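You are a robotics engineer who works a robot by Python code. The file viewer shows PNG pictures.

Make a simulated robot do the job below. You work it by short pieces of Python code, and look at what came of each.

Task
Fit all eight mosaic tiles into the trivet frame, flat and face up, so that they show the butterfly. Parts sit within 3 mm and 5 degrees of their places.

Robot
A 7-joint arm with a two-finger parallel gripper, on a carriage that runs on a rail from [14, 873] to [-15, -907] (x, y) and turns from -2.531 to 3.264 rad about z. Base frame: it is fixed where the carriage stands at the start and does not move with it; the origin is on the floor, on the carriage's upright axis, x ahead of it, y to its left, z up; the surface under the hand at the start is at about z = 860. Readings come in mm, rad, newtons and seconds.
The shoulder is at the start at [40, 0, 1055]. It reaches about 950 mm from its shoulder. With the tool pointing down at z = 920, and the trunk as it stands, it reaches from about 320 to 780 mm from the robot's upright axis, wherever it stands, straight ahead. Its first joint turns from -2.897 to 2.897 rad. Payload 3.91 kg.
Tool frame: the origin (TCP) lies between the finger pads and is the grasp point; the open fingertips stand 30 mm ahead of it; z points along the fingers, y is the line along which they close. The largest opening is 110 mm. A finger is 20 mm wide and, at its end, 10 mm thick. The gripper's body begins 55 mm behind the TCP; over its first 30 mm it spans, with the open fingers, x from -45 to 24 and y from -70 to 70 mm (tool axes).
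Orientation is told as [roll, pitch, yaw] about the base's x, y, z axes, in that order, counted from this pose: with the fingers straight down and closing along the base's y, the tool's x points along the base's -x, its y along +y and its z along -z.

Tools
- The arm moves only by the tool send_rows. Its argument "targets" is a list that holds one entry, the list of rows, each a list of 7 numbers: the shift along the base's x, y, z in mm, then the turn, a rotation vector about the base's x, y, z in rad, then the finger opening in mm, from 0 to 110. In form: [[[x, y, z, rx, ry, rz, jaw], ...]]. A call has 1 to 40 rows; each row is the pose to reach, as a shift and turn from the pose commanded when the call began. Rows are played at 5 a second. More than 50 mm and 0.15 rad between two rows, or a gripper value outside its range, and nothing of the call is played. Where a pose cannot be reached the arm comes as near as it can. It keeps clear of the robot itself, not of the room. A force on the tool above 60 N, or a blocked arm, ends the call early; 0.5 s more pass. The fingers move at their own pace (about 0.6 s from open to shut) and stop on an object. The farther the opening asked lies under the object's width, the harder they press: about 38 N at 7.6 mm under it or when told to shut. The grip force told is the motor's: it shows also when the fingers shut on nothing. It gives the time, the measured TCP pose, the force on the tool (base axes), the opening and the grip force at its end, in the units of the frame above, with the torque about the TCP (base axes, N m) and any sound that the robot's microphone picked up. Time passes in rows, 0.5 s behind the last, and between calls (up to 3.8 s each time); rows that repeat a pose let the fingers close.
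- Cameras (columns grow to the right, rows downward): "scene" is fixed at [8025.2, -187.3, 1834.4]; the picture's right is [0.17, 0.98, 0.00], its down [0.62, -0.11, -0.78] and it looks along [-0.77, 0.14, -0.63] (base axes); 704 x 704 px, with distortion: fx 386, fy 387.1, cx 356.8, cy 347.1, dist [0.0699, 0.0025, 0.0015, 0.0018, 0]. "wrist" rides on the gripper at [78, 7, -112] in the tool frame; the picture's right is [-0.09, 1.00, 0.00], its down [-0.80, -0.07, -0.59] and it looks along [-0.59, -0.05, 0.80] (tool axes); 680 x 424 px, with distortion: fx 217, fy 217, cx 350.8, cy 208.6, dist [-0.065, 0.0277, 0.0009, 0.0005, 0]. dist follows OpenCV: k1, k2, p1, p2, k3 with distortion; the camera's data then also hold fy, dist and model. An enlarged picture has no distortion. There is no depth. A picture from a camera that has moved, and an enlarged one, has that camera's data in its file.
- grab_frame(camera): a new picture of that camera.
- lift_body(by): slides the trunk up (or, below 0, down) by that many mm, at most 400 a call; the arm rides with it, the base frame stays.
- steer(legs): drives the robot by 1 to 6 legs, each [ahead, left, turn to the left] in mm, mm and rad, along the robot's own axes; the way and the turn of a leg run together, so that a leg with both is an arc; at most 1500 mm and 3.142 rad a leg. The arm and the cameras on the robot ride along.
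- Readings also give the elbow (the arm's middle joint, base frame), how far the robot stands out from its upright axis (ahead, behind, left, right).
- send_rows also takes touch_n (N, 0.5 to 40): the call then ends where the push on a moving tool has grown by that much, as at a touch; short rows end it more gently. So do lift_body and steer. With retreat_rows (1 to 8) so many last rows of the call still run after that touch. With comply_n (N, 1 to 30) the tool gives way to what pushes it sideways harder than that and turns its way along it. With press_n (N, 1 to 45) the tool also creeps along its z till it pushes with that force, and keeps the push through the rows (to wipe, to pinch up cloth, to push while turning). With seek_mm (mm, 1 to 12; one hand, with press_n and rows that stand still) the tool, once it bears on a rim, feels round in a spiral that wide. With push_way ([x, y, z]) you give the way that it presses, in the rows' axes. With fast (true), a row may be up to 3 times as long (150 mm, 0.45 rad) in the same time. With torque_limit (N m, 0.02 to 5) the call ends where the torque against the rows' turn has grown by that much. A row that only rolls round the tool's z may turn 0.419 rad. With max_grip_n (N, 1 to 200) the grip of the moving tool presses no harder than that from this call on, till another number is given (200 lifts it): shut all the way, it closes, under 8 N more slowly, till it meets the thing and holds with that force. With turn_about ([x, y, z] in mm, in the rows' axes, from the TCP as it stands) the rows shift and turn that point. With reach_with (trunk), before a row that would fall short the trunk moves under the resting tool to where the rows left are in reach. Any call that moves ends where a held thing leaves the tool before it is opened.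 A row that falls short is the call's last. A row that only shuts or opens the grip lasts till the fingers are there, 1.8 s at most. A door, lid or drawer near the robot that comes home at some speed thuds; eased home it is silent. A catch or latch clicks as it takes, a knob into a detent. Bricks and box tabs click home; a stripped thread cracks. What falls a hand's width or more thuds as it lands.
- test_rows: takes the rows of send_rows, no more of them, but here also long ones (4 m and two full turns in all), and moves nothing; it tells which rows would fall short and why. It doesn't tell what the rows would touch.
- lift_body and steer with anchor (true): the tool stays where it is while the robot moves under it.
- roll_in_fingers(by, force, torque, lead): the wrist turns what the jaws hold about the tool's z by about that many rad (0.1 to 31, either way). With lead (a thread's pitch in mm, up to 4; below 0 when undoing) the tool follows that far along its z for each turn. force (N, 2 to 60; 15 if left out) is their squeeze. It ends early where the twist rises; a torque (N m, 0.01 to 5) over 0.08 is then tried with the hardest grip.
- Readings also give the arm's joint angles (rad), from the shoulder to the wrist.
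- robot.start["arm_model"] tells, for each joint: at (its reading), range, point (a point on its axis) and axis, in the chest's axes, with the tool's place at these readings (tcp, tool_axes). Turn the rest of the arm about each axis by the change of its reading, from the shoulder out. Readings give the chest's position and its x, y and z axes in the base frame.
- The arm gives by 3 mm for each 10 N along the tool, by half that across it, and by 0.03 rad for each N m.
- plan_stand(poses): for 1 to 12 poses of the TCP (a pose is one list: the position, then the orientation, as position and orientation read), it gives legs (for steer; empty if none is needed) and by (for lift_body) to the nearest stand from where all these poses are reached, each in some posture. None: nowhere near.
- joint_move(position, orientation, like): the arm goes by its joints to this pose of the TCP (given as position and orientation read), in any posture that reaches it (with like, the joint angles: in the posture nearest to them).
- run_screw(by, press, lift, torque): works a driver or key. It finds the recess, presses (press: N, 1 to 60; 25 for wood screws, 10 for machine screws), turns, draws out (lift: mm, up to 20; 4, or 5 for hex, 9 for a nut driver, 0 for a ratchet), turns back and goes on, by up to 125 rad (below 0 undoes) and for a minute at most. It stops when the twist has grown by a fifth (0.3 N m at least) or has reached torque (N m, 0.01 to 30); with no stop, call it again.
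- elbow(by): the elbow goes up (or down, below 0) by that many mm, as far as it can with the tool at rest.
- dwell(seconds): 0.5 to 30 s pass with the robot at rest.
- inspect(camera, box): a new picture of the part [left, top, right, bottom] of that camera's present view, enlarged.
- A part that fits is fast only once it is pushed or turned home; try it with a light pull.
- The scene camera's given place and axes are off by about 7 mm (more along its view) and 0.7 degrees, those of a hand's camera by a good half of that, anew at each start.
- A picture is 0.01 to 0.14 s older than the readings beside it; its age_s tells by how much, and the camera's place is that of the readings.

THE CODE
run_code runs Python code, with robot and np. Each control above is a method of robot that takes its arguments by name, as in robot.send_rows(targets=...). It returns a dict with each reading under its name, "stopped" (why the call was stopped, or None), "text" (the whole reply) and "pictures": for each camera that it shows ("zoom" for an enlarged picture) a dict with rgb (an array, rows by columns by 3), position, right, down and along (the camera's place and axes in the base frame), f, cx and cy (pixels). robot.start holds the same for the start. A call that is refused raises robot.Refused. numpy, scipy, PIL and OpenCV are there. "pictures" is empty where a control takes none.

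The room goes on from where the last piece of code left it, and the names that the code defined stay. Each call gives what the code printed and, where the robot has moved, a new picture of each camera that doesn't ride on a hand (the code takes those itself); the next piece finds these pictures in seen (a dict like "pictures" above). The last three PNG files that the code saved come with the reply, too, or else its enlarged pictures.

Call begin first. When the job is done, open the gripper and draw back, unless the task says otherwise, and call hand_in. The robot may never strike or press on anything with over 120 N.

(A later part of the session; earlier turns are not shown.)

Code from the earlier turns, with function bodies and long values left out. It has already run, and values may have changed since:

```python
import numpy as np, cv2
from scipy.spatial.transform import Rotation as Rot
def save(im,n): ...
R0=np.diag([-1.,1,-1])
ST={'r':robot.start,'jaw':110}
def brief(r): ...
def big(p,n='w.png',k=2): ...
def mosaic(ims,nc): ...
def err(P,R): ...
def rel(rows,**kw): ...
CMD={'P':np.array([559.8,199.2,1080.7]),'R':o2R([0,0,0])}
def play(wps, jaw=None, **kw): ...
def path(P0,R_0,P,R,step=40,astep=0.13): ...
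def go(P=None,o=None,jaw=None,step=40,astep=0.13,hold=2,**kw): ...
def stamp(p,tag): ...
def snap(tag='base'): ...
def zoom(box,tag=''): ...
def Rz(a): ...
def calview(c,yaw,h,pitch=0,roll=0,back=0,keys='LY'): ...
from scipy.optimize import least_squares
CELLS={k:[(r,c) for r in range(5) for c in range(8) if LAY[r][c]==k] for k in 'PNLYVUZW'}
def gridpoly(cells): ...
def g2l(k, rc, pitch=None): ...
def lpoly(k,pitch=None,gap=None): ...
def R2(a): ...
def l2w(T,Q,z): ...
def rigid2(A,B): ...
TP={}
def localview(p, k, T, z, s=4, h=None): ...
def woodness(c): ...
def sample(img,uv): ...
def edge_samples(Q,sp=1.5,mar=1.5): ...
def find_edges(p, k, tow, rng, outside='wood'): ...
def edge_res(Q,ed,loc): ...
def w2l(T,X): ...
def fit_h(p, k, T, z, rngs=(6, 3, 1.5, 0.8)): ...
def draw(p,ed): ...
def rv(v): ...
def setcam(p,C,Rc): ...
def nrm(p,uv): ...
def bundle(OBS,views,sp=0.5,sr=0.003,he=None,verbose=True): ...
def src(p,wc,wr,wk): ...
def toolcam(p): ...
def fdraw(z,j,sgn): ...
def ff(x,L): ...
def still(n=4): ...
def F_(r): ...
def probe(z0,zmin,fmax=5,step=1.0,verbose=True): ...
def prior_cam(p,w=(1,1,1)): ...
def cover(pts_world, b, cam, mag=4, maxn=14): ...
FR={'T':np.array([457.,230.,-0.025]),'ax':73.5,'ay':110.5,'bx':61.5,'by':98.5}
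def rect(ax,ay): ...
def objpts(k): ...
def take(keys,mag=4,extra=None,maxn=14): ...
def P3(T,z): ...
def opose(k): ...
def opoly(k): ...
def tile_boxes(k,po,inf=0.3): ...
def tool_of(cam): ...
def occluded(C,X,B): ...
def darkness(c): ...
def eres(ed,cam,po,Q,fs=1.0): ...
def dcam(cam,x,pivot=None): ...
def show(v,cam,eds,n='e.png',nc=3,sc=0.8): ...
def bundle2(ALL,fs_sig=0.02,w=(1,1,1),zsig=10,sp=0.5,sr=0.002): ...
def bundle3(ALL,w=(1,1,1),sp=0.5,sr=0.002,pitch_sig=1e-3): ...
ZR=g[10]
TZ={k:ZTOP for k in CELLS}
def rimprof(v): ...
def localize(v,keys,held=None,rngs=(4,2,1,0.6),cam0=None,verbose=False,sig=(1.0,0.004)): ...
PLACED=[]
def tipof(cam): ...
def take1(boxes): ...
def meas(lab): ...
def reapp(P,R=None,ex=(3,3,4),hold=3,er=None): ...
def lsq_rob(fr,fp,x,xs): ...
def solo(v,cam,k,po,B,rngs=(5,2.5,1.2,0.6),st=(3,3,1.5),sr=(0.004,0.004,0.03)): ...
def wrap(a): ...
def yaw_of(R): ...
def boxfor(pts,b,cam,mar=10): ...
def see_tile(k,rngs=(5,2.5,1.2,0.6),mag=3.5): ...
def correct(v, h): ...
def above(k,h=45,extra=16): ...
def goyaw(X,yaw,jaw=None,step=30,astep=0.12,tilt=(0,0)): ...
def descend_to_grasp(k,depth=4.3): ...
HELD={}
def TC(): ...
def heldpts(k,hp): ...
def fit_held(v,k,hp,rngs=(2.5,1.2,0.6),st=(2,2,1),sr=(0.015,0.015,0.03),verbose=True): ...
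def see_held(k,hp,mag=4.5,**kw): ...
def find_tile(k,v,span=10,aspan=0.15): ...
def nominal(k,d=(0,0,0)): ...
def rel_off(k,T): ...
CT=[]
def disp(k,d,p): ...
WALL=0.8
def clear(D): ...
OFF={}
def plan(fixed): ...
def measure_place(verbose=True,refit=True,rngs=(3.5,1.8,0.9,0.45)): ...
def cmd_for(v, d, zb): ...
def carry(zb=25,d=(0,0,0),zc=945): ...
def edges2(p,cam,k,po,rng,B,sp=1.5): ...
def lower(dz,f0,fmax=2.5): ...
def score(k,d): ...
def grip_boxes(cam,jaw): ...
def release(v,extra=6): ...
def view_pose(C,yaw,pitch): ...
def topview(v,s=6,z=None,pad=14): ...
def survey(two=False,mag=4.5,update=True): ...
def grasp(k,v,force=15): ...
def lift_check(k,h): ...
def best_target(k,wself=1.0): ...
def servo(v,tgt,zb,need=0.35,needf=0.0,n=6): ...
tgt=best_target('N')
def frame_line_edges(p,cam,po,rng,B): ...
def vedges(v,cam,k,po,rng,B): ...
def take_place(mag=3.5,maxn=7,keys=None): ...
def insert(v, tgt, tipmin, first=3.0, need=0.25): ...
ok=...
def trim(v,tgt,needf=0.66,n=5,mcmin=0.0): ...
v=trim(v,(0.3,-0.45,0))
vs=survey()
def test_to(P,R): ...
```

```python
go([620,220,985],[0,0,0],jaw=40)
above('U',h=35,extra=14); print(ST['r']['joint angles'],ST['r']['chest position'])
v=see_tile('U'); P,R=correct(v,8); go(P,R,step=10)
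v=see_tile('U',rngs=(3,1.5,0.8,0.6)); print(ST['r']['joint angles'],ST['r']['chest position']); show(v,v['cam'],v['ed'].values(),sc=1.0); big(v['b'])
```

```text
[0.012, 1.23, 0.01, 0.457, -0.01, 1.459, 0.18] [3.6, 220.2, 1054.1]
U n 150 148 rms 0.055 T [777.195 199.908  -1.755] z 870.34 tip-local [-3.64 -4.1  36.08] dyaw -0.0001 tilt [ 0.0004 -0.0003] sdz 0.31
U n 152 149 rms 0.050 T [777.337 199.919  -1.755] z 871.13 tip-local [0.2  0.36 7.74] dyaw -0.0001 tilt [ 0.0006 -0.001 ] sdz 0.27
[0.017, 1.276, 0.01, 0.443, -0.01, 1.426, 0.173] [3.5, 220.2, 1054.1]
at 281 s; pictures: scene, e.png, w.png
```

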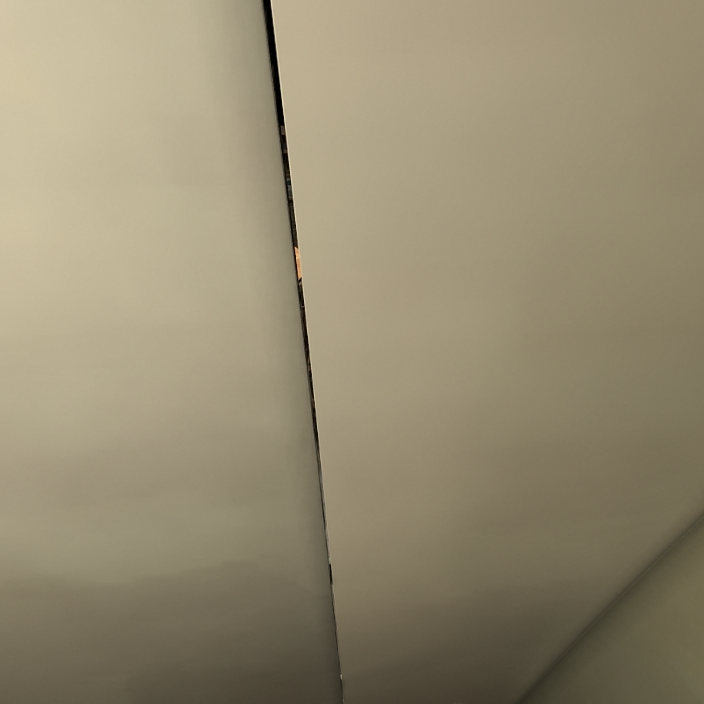

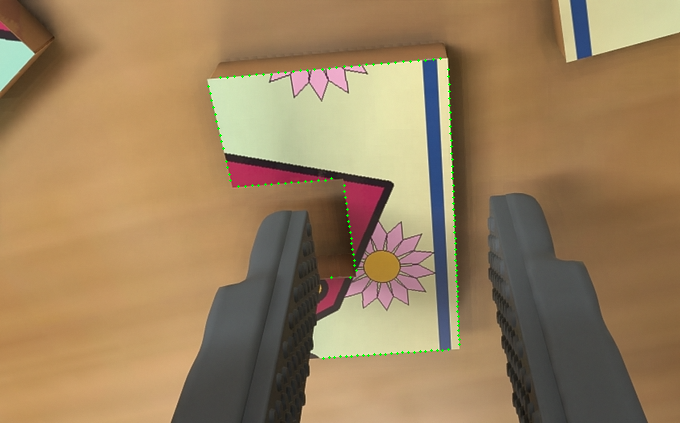

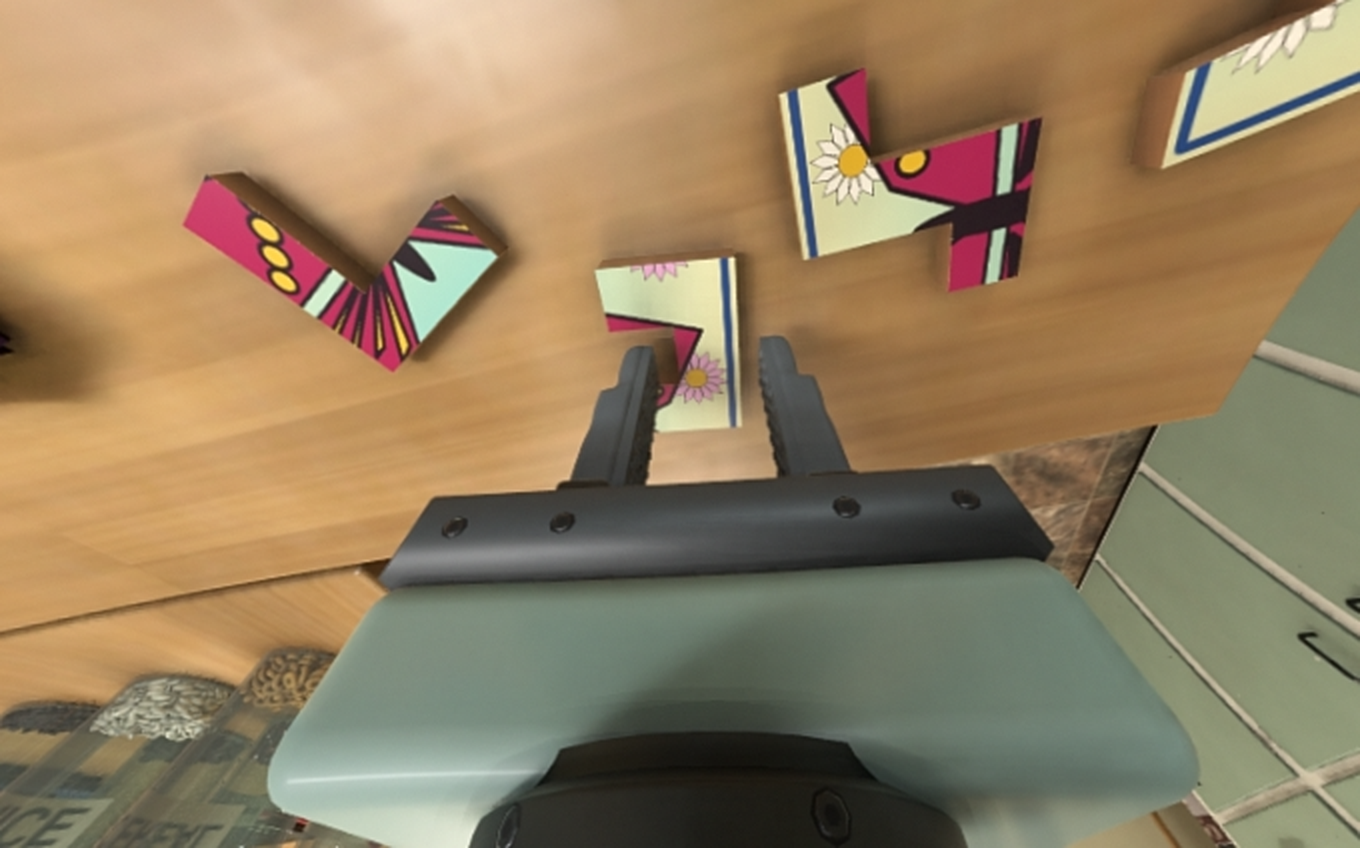

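```python
def final_descend(k,v,depth=7.0):
    P,R=correct(v,-depth)
    if abs(v['dyaw'])<0.005: R=CMD['R']
    go([P[0],P[1],CMD['P'][2]],R); go(P,R,step=4)
    for i in range(4):
        v=see_tile(k,rngs=(3,1.5,0.8,0.6)); print('  F',ST['r']['ft_force'])
        if abs(v['e'][2]+depth)<0.6 and np.abs(v['e'][:2]).max()<1.3 and abs(v['dyaw'])<0.012: return v,True
        P,R=correct(v,-depth); go(P,R)
    return v,False
v,ok=final_descend('U',v)
if ok:
    h,vv=grasp('U',v); h,vv=lift_check('U',h)
    if h is not None:
        r=carry(20); print(brief(r))
        v=measure_place(verbose=2); show(v,None,list(v['ed'].values())+[v['hed']])
```

```text
U n 150 148 rms 0.043 T [776.926 199.992  -1.755] z 871.11 tip-local [-0.4   1.41 -8.56] dyaw 0.0000 tilt [ 0.0005 -0.0009] sdz 0.24
  F [0.1, -0.9, 0.0]
U n 152 151 rms 0.050 T [776.048 199.527  -1.755] z 871.29 tip-local [-0.39  0.15 -6.67] dyaw -0.0000 tilt [ 0.0004 -0.0008] sdz 0.24
  F [0.6, 0.1, -0.3]
{'t': 287.1, 'pos': [777.6, 209.5, 894.3], 'o': [0.0, 0.002, -0.186], 'F': [-0.6, 0.2, 0.2], 'T': [-0.01, 0.04, -0.01], 'w': 23.6, 'g': 14.3, 'stop': None}
held U n 139 139 rms 0.034 tip-local [ 0.    0.13 -6.81] normal [ 0.0039 -0.0013] dyaw 0.0004 gapbias 0.001 sd [0.1  0.06 0.18 2.8  2.08 2.07] w 23.6
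{'t': 290.6, 'pos': [778.7, 209.4, 908.3], 'o': [0.0, 0.002, -0.186], 'F': [-0.1, 0.8, 0.9], 'T': [0.03, -0.01, 0.03], 'w': 23.6, 'g': 14.8, 'stop': None}
held U n 138 137 rms 0.035 tip-local [ 0.01  0.15 -6.84] normal [ 0.0044 -0.0016] dyaw 0.0000 gapbias 0.003 sd [0.1  0.06 0.18 3.57 2.34 2.13] w 23.6
{'t': 297.8, 'pos': [402.7, 191.3, 925.4], 'o': [0.005, 0.0, 1.546], 'F': [-1.0, 0.2, -0.9], 'T': [0.03, 0.02, 0.05], 'w': 23.6, 'g': 14.6, 'stop': None}
{'F': (338, 338, 0.035), 'L': (416, 414, 0.075), 'N': (380, 380, 0.035)} dx [-0.19  0.44 -0.54  0.07 -2.15 -0.27] sd [0.06 0.05 0.1  0.77 0.94 0.31]
U d [-1.08  0.15  1.43] zb 19.4(19.1..19.7) tip 23.5 minclear -0.33 slip [ 0.  -0.  -0.   0.   0.4 -0.5] sd [0.06 0.05 0.1  0.31] F [-1.0, 0.2, -0.9]
at 298 s; pictures: scene, e.png
```

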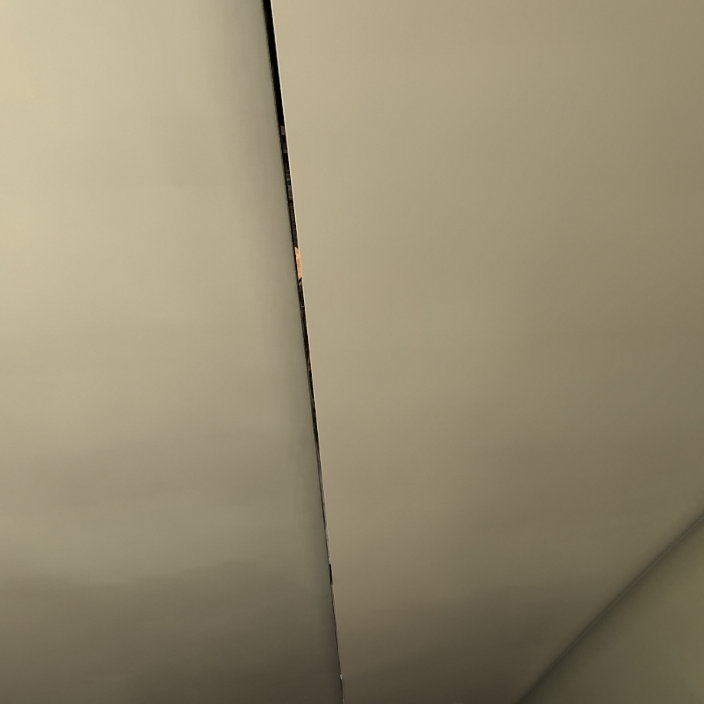

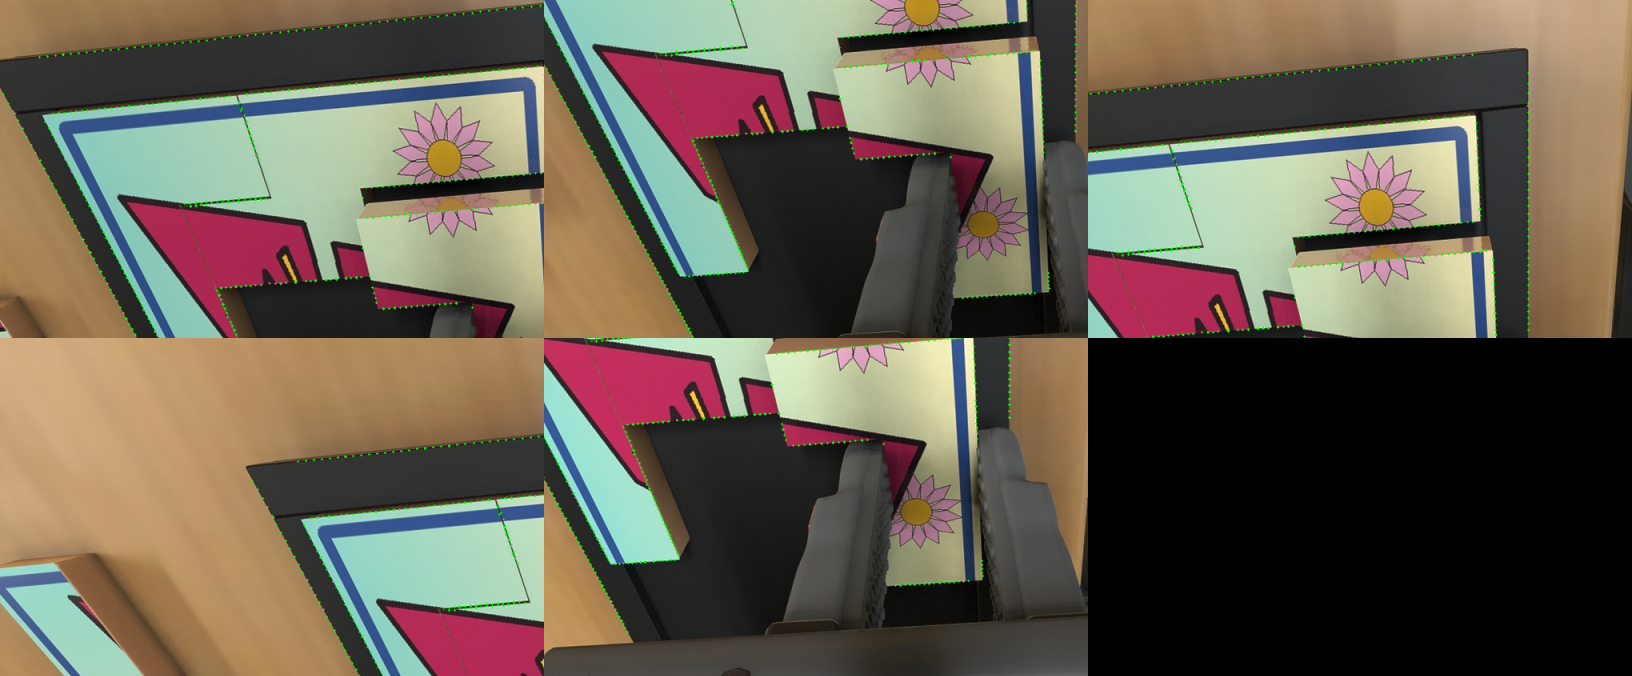

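```python
tgt=best_target('U'); print(tgt)
v,ok=servo(v,(0.3,0.1,0),12.7,need=0.45)
if ok: v,ok=insert(v,(0.3,0.1,0),6.0)
print(ok,{''.join(a):round(float(b),2) for a,b in v['cl'].items()})
if ok: v=trim(v,(-0.3,-0.3,0),needf=0.66,n=4,mcmin=0.05)
show(v,None,list(v['ed'].values())+[v['hed']])
```

```text
[ 0.02877572 -0.58967542  0.00156005]
U d [-0.02 -0.01  1.59] zb 13.5(13.3..13.8) tip 17.7 minclear 0.72 slip [ 0.   0.  -0.  -0.1  0.5 -0.6] sd [0.05 0.04 0.1  0.31] F [0.1, -0.9, -1.3]
ok, future 9.00
U d [0.03 0.04 1.69] zb 10.1(9.9..10.4) tip 14.3 minclear 0.77 slip [ 0.  -0.  -0.1 -0.2  0.1 -0.7] sd [0.06 0.05 0.12 0.36] F [0.4, 0.3, -0.5]
   f [-0.   0.1 -0. ]
U d [-0.07  0.    1.01] zb 6.4(6.2..6.7) tip 10.6 minclear 0.69 slip [ 0.  -0.  -0.  -0.2 -0.2 -0.2] sd [0.05 0.04 0.11 0.34] F [-0.2, -0.2, 0.1]
   f [-0.6 -0.1 -0.1]
U d [-0.04 -0.05  1.24] zb 4.2(3.9..4.5) tip 8.4 minclear 0.71 slip [ 0.   0.  -0.  -0.2 -0.4 -0.3] sd [0.05 0.04 0.12 0.39] F [-1.1, 0.5, -1.3]
   f [-0.4  0.1  0. ]
U d [0.46 0.91 1.22] zb 1.5(1.2..1.8) tip 5.6 minclear 1.09 slip [ 0.  -0.  -0.1  0.2 -0.1 -0.3] sd [0.04 0.04 0.1  0.36] F [0.5, -0.1, -1.0]
   f [-0.3  0.2 -0.1]
True {'NUd': 1.09, 'NUl': 2.25, 'UFd': 1.21}
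future 0.40
  f [-0.1  0.1  0.2]
U d [ 0.29 -0.06  1.17] zb 1.3(1.1..1.6) tip 5.4 minclear 1.05 slip [ 0.  -0.  -0.1  0.2 -0.1 -0.2] sd [0.04 0.04 0.11 0.35] F [0.3, 0.0, 0.1]
future 0.61
  f [0.9 0.2 1. ]
U d [-0.7  -0.86  0.81] zb 1.3(1.1..1.6) tip 5.5 minclear 0.07 slip [ 0.  -0.  -0.   0.2  0.2 -0.5] sd [0.04 0.04 0.09 0.38] F [0.4, 0.6, -0.4]
future 0.65
  f [-0.  -0.7  0.7]
U d [-0.63  0.1   1.46] zb 1.3(1.1..1.6) tip 5.5 minclear 0.11 slip [ 0.  -0.  -0.1  0.  -0.4 -0.5] sd [0.04 0.04 0.09 0.34] F [-0.7, 0.0, 0.6]
future 0.59
  f [-0.3 -0.2  0.9]
U d [-0.62  0.11  1.29] zb 1.3(1.1..1.6) tip 5.5 minclear 0.13 slip [ 0.  -0.  -0.1  0.  -0.4 -0.4] sd [0.04 0.04 0.09 0.34] F [-0.2, 0.6, -0.1]
at 311 s; pictures: scene, e.png
```

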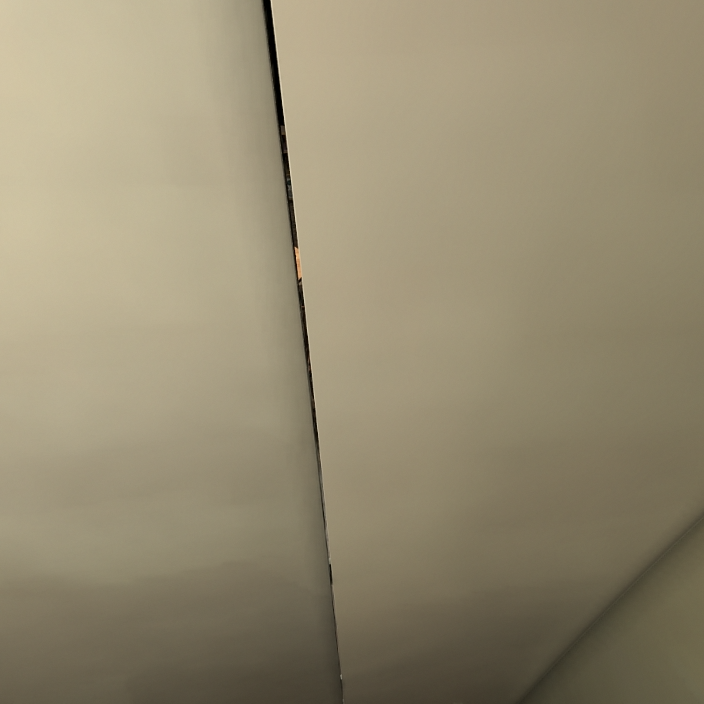

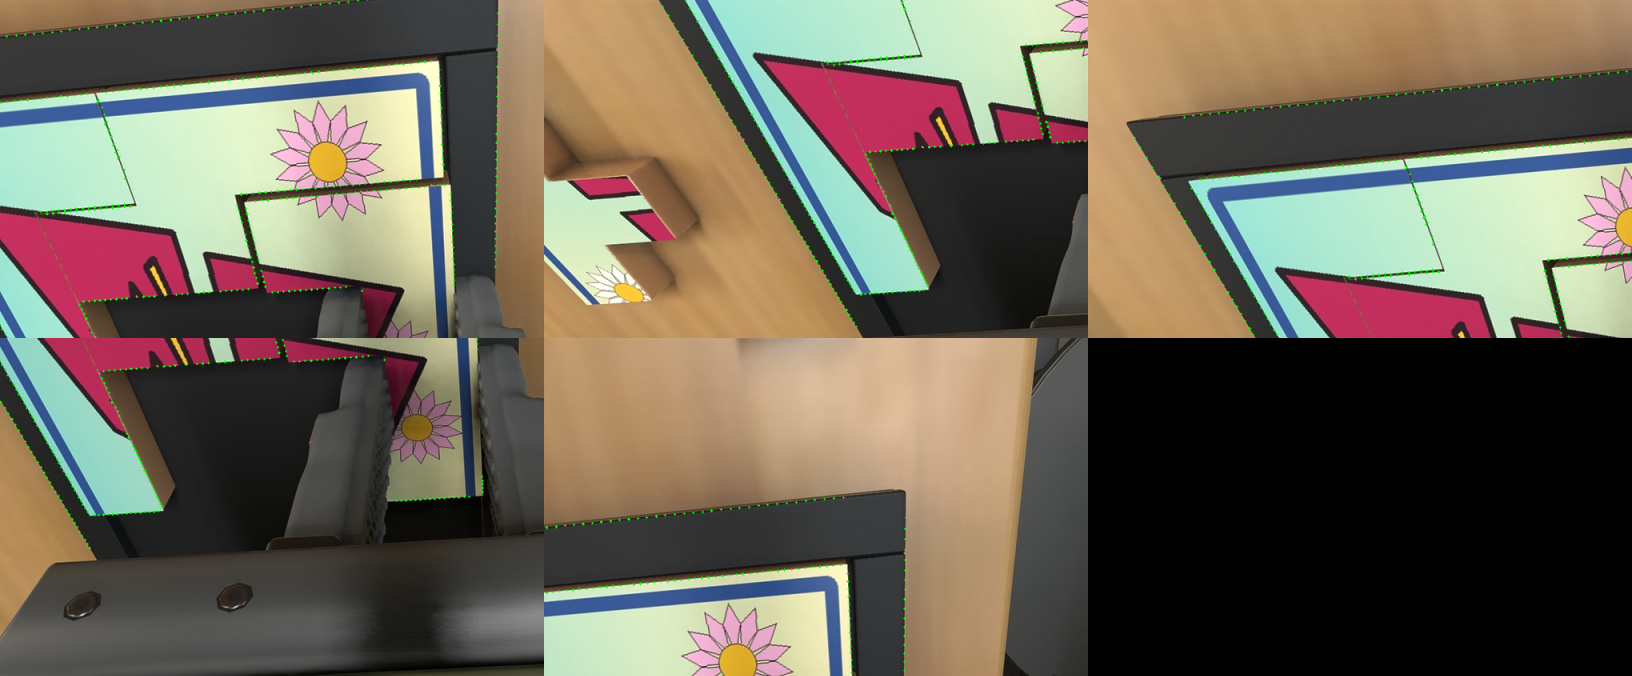

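```python
from scipy.optimize import linprog
def plan(fixed):
    free=[k for k in CELLS if k not in fixed]; n=3*len(free); A=[];b0=[];key=[]
    for a,b,p,nn in CT:
        if a not in free and b not in free: continue
        row=np.zeros(n); c=WALL if b=='F' else 0.7
        for t,sg in((a,-1),(b,1)):
            if t=='F': continue
            if t in free:
                i=free.index(t); row[3*i:3*i+3]+=sg*np.array([disp(t,e,p)@nn for e in np.diag([1,1,.02])])
            else: c+=sg*disp(t,fixed[t],p)@nn
        A.append(row); b0.append(c); key.append((a,b,tuple(nn)))
    A=np.array(A); b0=np.array(b0); cnt=np.array([key.count(k) for k in key])
    x=least_squares(lambda x:np.r_[np.exp(-(b0+A@x-0.7)/0.12)/np.sqrt(cnt),x*0.002],np.zeros(n),xtol=1e-12,ftol=1e-12,gtol=1e-12).x
    D=dict(fixed); D.update({k:x[3*i:3*i+3]*[1,1,.02] for i,k in enumerate(free)})
    c=b0+A@x; others=[ci for ci,kk in zip(c,key) if not(kk[0]=='U' and kk[1]=='V' and kk[2][0]==0)]
    return D,min(c.min()+0.2,min(others))
for d in [(-0.62,0.11,0.0013),(-0.7,-0.86,0.001),(-0.3,-0.5,0)]: print(d,score('U',d))
r=go(CMD['P']+[0,-0.7,0],hold=4); v=measure_place(); print(score('U',v['d']))
save(v['pics'][0]['rgb'],'e.png')
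```

```text
(-0.62, 0.11, 0.0013) 0.6594839624233862
(-0.7, -0.86, 0.001) 0.6779631642779015
(-0.3, -0.5, 0) 0.7159564676354306
U d [-0.69 -0.82  0.99] zb 1.3(1.1..1.6) tip 5.5 minclear 0.07 slip [ 0.  -0.  -0.   0.2  0.2 -0.5] sd [0.04 0.04 0.09 0.38] F [0.2, 0.3, 0.3]
0.7068482983147664
at 312 s; pictures: scene, e.png
```

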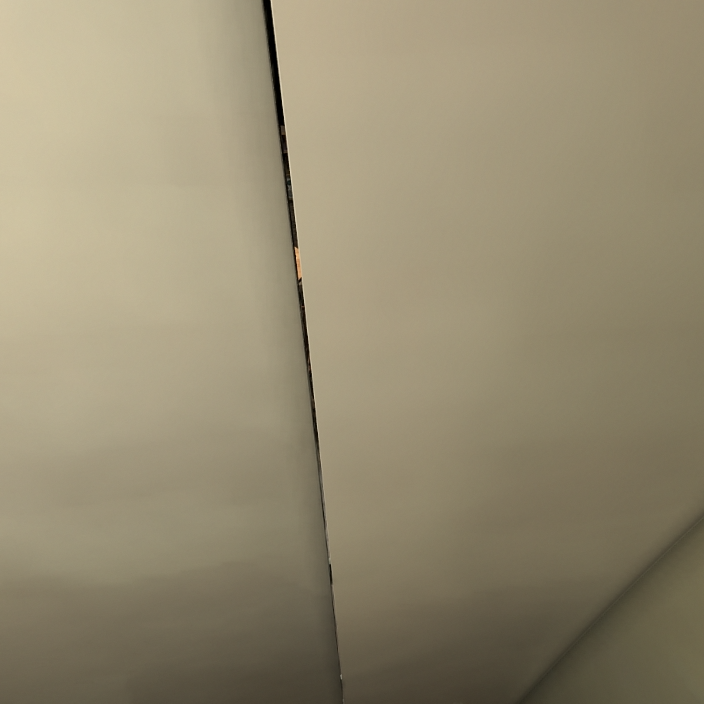

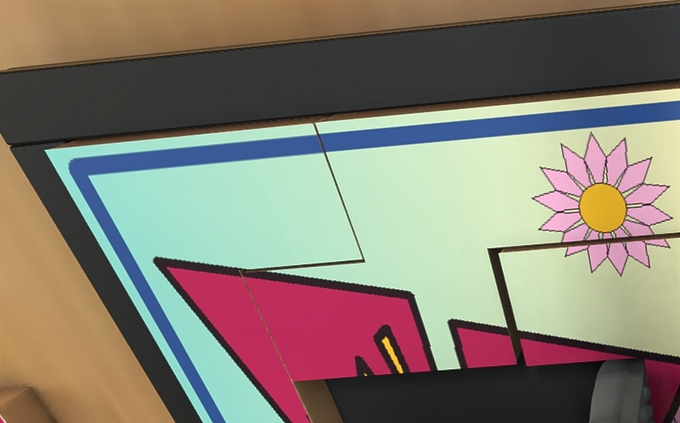

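```python
release(v); vs=survey(); save(topview(vs[0]),'top.png')
go([620,260,985],[0,0,0],jaw=90)
above('Z',h=40,extra=14)
v=see_tile('Z'); P,R=correct(v,8); go(P,R,step=10)
v=see_tile('Z',rngs=(3,1.5,0.8,0.6)); big(v['b'])
```

```text
{'t': 313.8, 'pos': [402.7, 191.8, 906.1], 'o': [0.005, 0.0, 1.546], 'F': [-0.6, 0.2, -0.2], 'T': [0.02, 0.01, 0.02], 'w': 31.0, 'g': 0.0, 'stop': None} []
{'F': (543, 543, 0.023)} dx [ 0.39 -0.19 -0.25  0.16  1.76 -0.15] sd [0.14 0.19 0.06 1.07 0.94 0.26]
L n 271 271 rms 0.043 d [ 0.43 -0.67  2.69] moved [0.   0.01 0.22] top-rim 6.39 tilt [ 0.6 -0.9] gb 0.002 sd [0.22 4.03 4.97]
N n 364 364 rms 0.024 d [ 0.88 -0.78 -1.95] moved [0.   0.01 0.17] top-rim 6.20 tilt [-0.3  1.8] gb 0.007 sd [0.36 5.75 4.63]
U n 426 426 rms 0.023 d [-0.52 -0.87 -4.37] moved [ 0.17 -0.05 -5.36] top-rim 6.24 tilt [-2.2  1.6] gb 0.007 sd [0.19 3.89 6.21]
future clearance 0.59
{'LFu': 0.26, 'LNd': 0.18, 'LFr': 0.04, 'LNl': 0.53, 'NUd': 2.21, 'NFr': -0.02, 'NUl': 0.48, 'UFd': 0.12, 'NFd': 1.64}
Z n 185 182 rms 0.074 T [739.809 288.174   1.567] z 870.51 tip-local [-0.01  0.75 41.98] dyaw 0.0017 tilt [-0.0002  0.0027] sdz 0.25
Z n 180 180 rms 0.068 T [739.915 288.151   1.567] z 871.13 tip-local [-0.21 -0.18  6.5 ] dyaw 0.0015 tilt [-0.0004  0.0027] sdz 0.20
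at 325 s; pictures: scene, top.png, w.png
```

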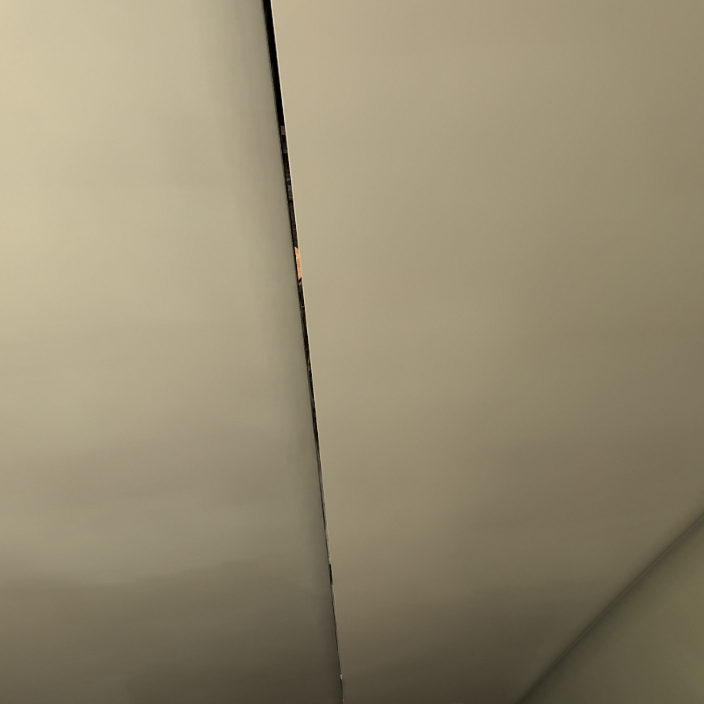

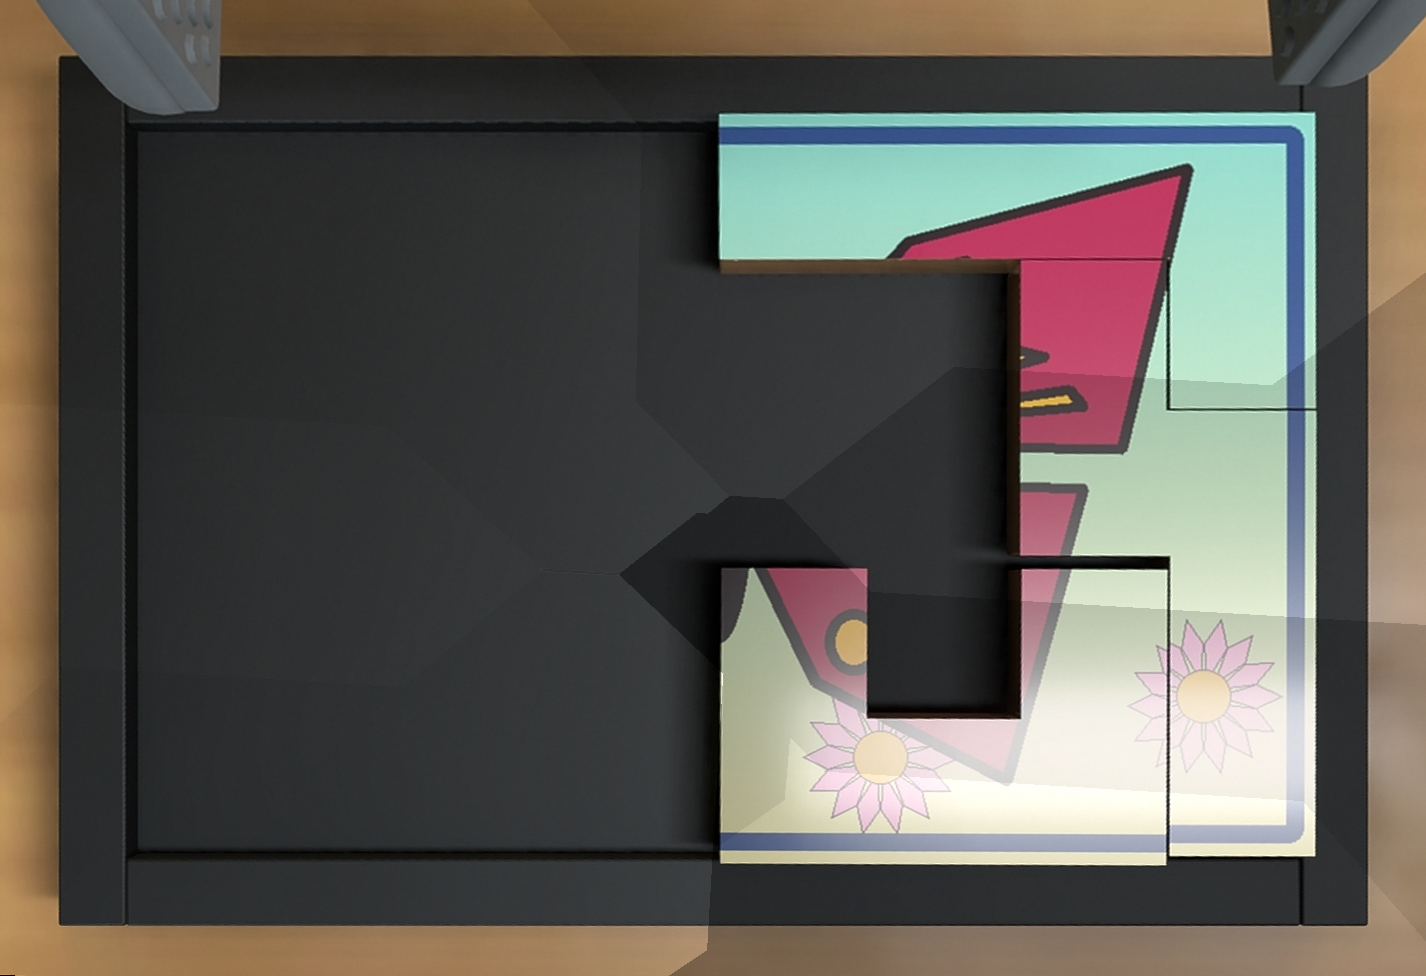

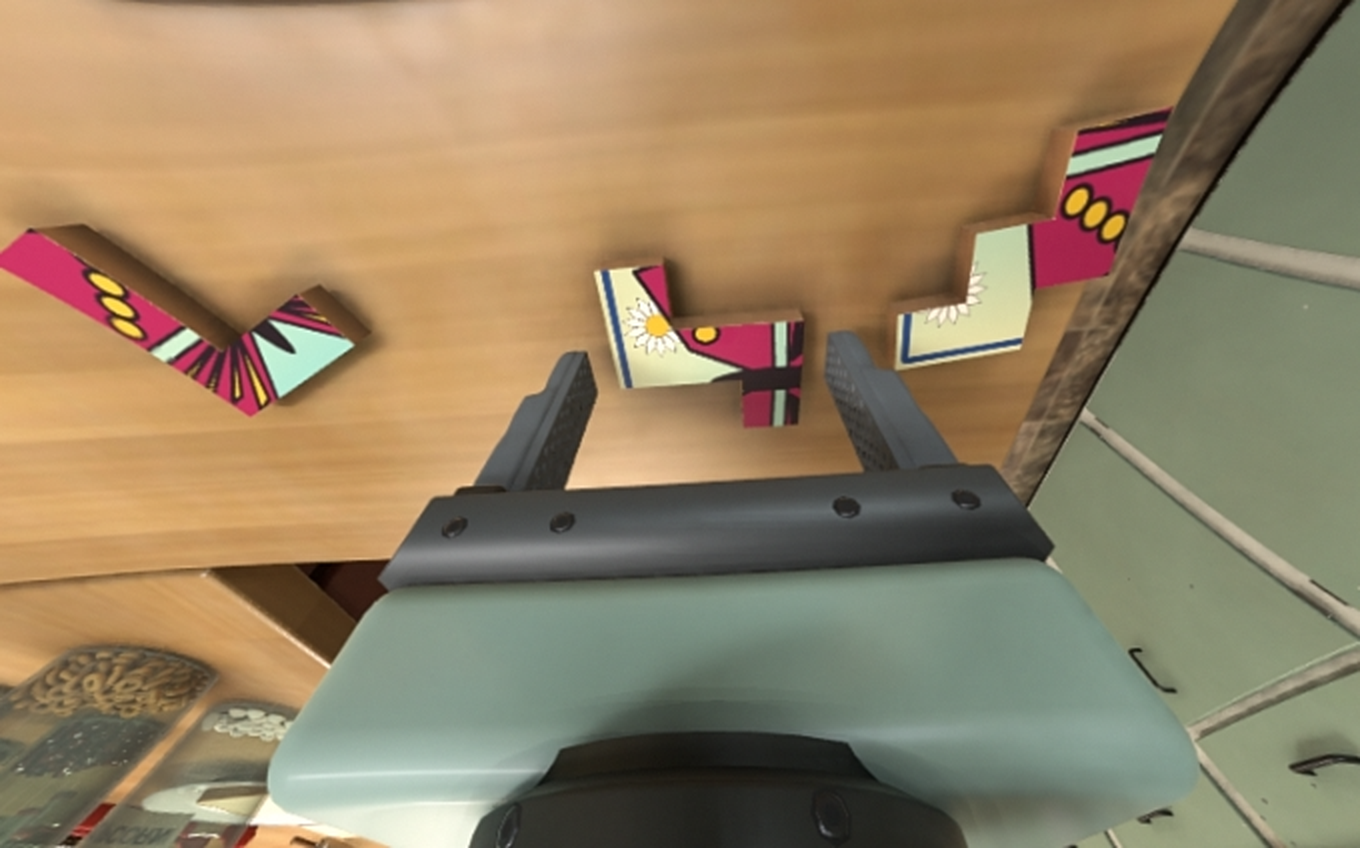

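```python
v,ok=final_descend('Z',v)
if ok:
    h,vv=grasp('Z',v); h,vv=lift_check('Z',h); show(vv,None,[vv['hed']],n='h.png',sc=1.0)
    if h is not None:
        r=carry(20); print(brief(r))
        v=measure_place(verbose=2); show(v,None,list(v['ed'].values())+[v['hed']])
```

```text
Z n 175 175 rms 0.067 T [739.611 288.455   1.567] z 871.66 tip-local [ 0.1   0.55 -7.92] dyaw 0.0017 tilt [-0.      0.0027] sdz 0.20
  F [0.1, -0.2, 0.4]
Z n 173 173 rms 0.080 T [739.038 288.049   1.566] z 870.53 tip-local [ 0.01 -0.61 -6.71] dyaw 0.0018 tilt [-0.0004  0.0032] sdz 0.21
  F [-0.8, 0.3, -1.4]
{'t': 330.8, 'pos': [739.1, 287.3, 893.4], 'o': [0.004, 0.0, -0.006], 'F': [-0.6, 0.6, 0.0], 'T': [0.0, -0.03, 0.05], 'w': 73.7, 'g': 14.6, 'stop': None}
held Z n 201 201 rms 0.067 tip-local [-0.03 -0.5  -6.85] normal [-0.0037  0.0016] dyaw -0.0049 gapbias 0.012 sd [0.11 0.06 0.18 2.47 2.2  1.73] w 73.7
{'t': 334.3, 'pos': [739.4, 287.7, 906.6], 'o': [0.004, 0.0, -0.006], 'F': [-0.2, -0.1, -0.6], 'T': [-0.04, -0.03, 0.01], 'w': 73.7, 'g': 15.2, 'stop': None}
held Z n 201 200 rms 0.058 tip-local [-0.05 -0.53 -6.9 ] normal [-0.0041  0.0011] dyaw -0.0050 gapbias 0.015 sd [0.11 0.05 0.18 2.98 2.53 1.76] w 73.7
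{'t': 340.9, 'pos': [430.0, 242.1, 924.5], 'o': [-0.001, 0.0, -1.603], 'F': [0.3, -0.1, -1.3], 'T': [0.03, -0.03, 0.02], 'w': 73.7, 'g': 14.6, 'stop': None}
{'F': (253, 253, 0.021), 'L': (44, 44, 0.035), 'N': (27, 19, 0.091), 'U': (78, 78, 0.041)} dx [ 0.08 -0.28 -0.17  0.39  1.05 -0.06] sd [0.1  0.06 0.06 0.81 1.32 0.37]
Z d [-0.45 -0.09 -0.66] zb 19.2(19.0..19.4) tip 23.3 minclear 0.35 slip [ 0.1 -0.   0.   0.4 -1.6  0.1] sd [0.1  0.06 0.06 0.37] F [0.3, -0.1, -1.3]
at 341 s; pictures: scene, h.png, e.png
```

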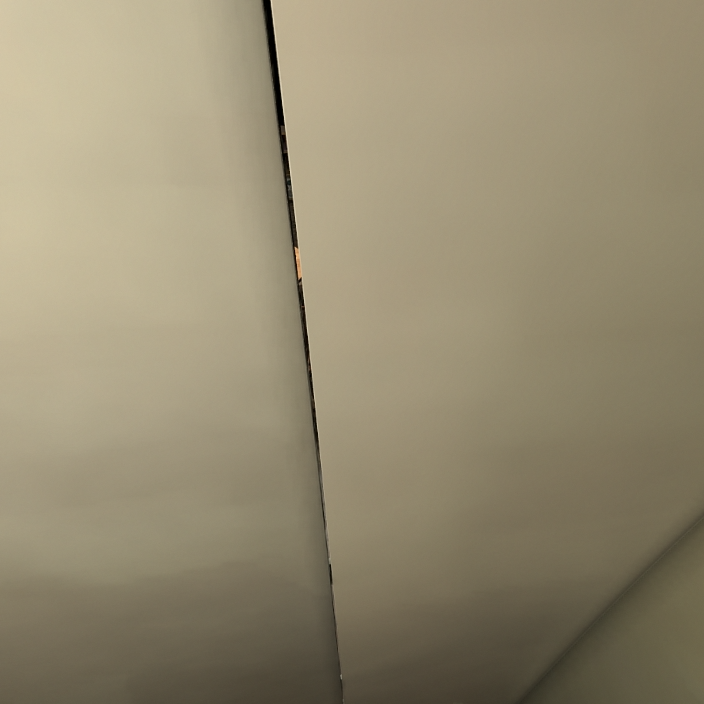

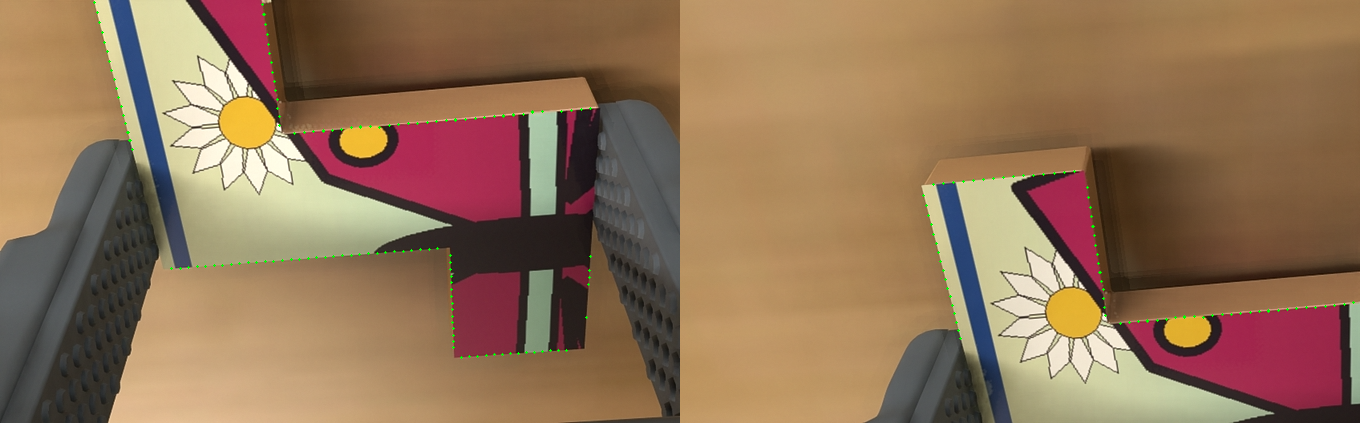

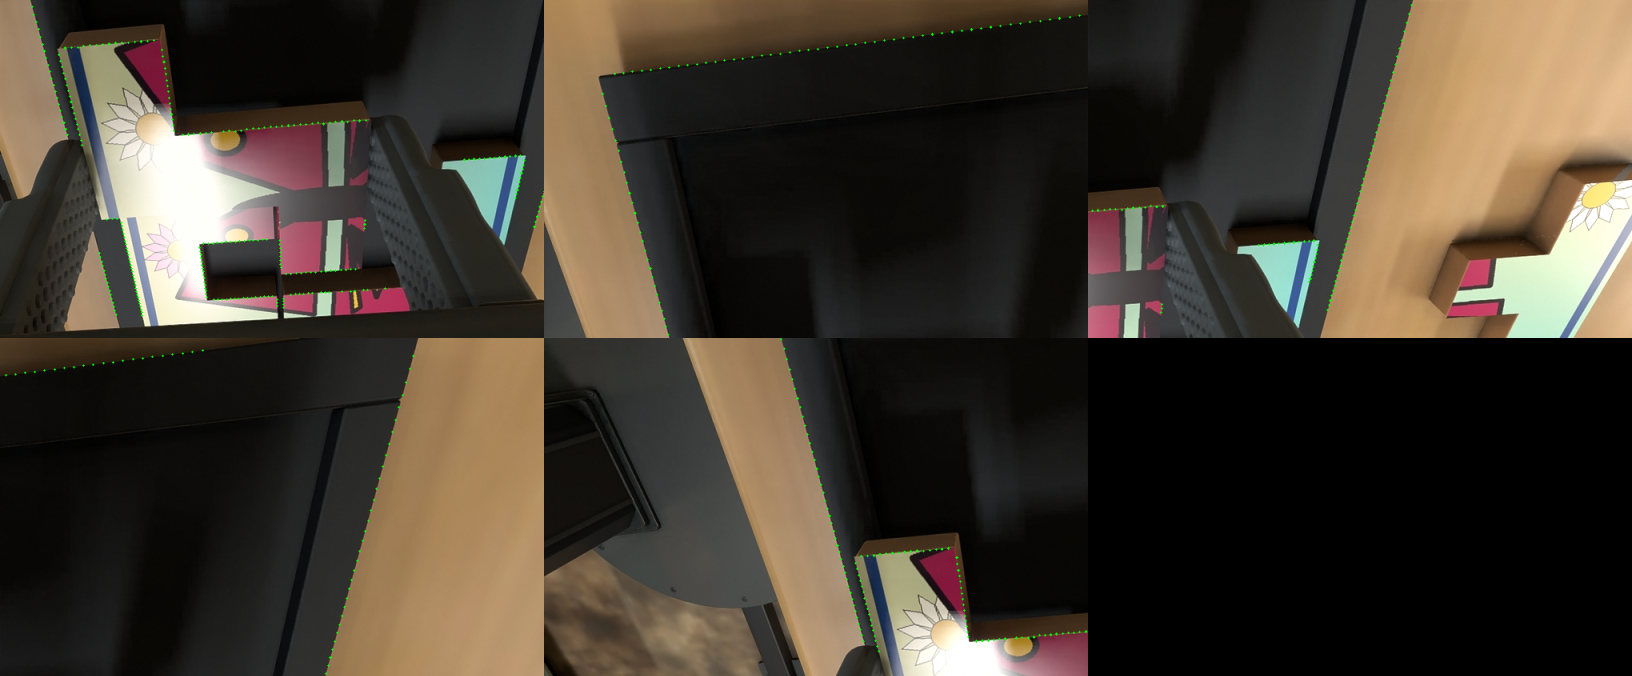

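```python
print(best_target('Z'))
v,ok=servo(v,(0.5,0.3,0),12.7,need=0.55)
if ok: v,ok=insert(v,(0.5,0.3,0),6.0)
print(ok,{''.join(a):round(float(b),2) for a,b in v['cl'].items()})
def trim2(v,tgt,tol=(0.45,0.45,0.005),n=4,mcmin=0.0):
    k=HELD['k']; f0=F_(still(6)); tgt=np.array(tgt,float)
    for i in range(n):
        e=v['d']-tgt
        if (np.abs(e)<=tol).all() and v['mc']>mcmin: break
        t2=np.where(np.abs(e)<=np.array(tol)*0.9,v['d'],tgt) if v['mc']>mcmin else tgt
        P,R=cmd_for(v,t2,v['zb']); P[2]=CMD['P'][2]; r=go(P,R,hold=4); print('  f',np.round(F_(r)-f0,1)); v=measure_place()
    if len(OFF)<7: print('future %.2f'%score(k,v['d']))
    return v
if ok: v=trim2(v,(-0.3,-0.25,0))
show(v,None,list(v['ed'].values())+[v['hed']])
```

```text
[-0.066842   -0.57593124  0.00020039]
Z d [-0.15 -0.01 -0.14] zb 13.3(13.1..13.5) tip 17.4 minclear 0.65 slip [ 0.1 -0.   0.   0.9 -1.9 -0.5] sd [0.1  0.06 0.07 0.39] F [0.1, -0.2, -1.0]
ok, future 9.00
Z d [-0.03  0.86 -0.47] zb 10.4(10.2..10.7) tip 14.5 minclear 0.76 slip [ 0.1 -0.   0.   0.6 -1.5 -0.2] sd [0.1  0.05 0.07 0.39] F [-0.1, -0.3, -1.4]
   f [0. 0. 0.]
Z d [-0.63  0.86 -0.52] zb 6.8(6.6..7.1) tip 10.9 minclear 0.17 slip [ 0.1 -0.   0.   0.6 -1.2 -0. ] sd [0.08 0.05 0.06 0.41] F [0.1, -0.6, -0.5]
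   f [-0.2 -0.2  0.5]
Z d [ 0.24 -0.22 -0.53] zb 6.6(6.4..6.9) tip 10.7 minclear 1.04 slip [ 0.1 -0.   0.   0.5 -1.3 -0.1] sd [0.1  0.06 0.07 0.42] F [-0.3, 0.5, -1.2]
ok, future 9.00
Z d [ 1.36 -0.41 -0.26] zb 4.1(3.9..4.4) tip 8.2 minclear 1.07 slip [ 0.1 -0.  -0.   0.6 -2.  -0.2] sd [0.06 0.05 0.05 0.38] F [-0.2, -0.3, -0.5]
   f [-0.6  0.2  0.1]
Z d [ 1.46 -0.41 -0.28] zb 2.2(2.0..2.5) tip 6.3 minclear 1.07 slip [ 0.1 -0.   0.   0.4 -1.  -0.2] sd [0.07 0.06 0.06 0.47] F [0.0, -0.5, 0.0]
   f [-0.4  0.1  0.4]
True {'UZu': 2.52, 'UZl': 1.07, 'ZFd': 2.26}
  f [1.3 0.  0.2]
Z d [-0.77 -0.07  0.29] zb 1.9(1.7..2.1) tip 6.0 minclear 0.02 slip [ 0.1 -0.  -0.   0.4 -1.  -0.4] sd [0.1  0.06 0.07 0.46] F [2.4, 0.5, -1.0]
  f [0.2 0.2 0.1]
Z d [-0.75 -0.07  0.01] zb 1.6(1.4..1.9) tip 5.7 minclear 0.05 slip [ 0.1 -0.  -0.   0.1 -1.  -0.5] sd [0.09 0.05 0.07 0.46] F [0.1, -0.2, -1.2]
  f [0.4 0.  0.5]
Z d [ 0.29 -0.24 -0.5 ] zb 1.6(1.3..1.8) tip 5.7 minclear 1.09 slip [ 0.1 -0.   0.   0.2 -1.1 -0.1] sd [0.09 0.06 0.07 0.47] F [0.6, -0.1, 0.0]
  f [ 0.5 -0.6  0.7]
Z d [-0.76 -0.09 -0.15] zb 1.6(1.3..1.9) tip 5.7 minclear 0.04 slip [ 0.1 -0.  -0.   0.2 -1.3 -0.1] sd [0.09 0.05 0.07 0.44] F [-0.6, -0.2, -0.6]
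future 0.59
at 355 s; pictures: scene, e.png
```

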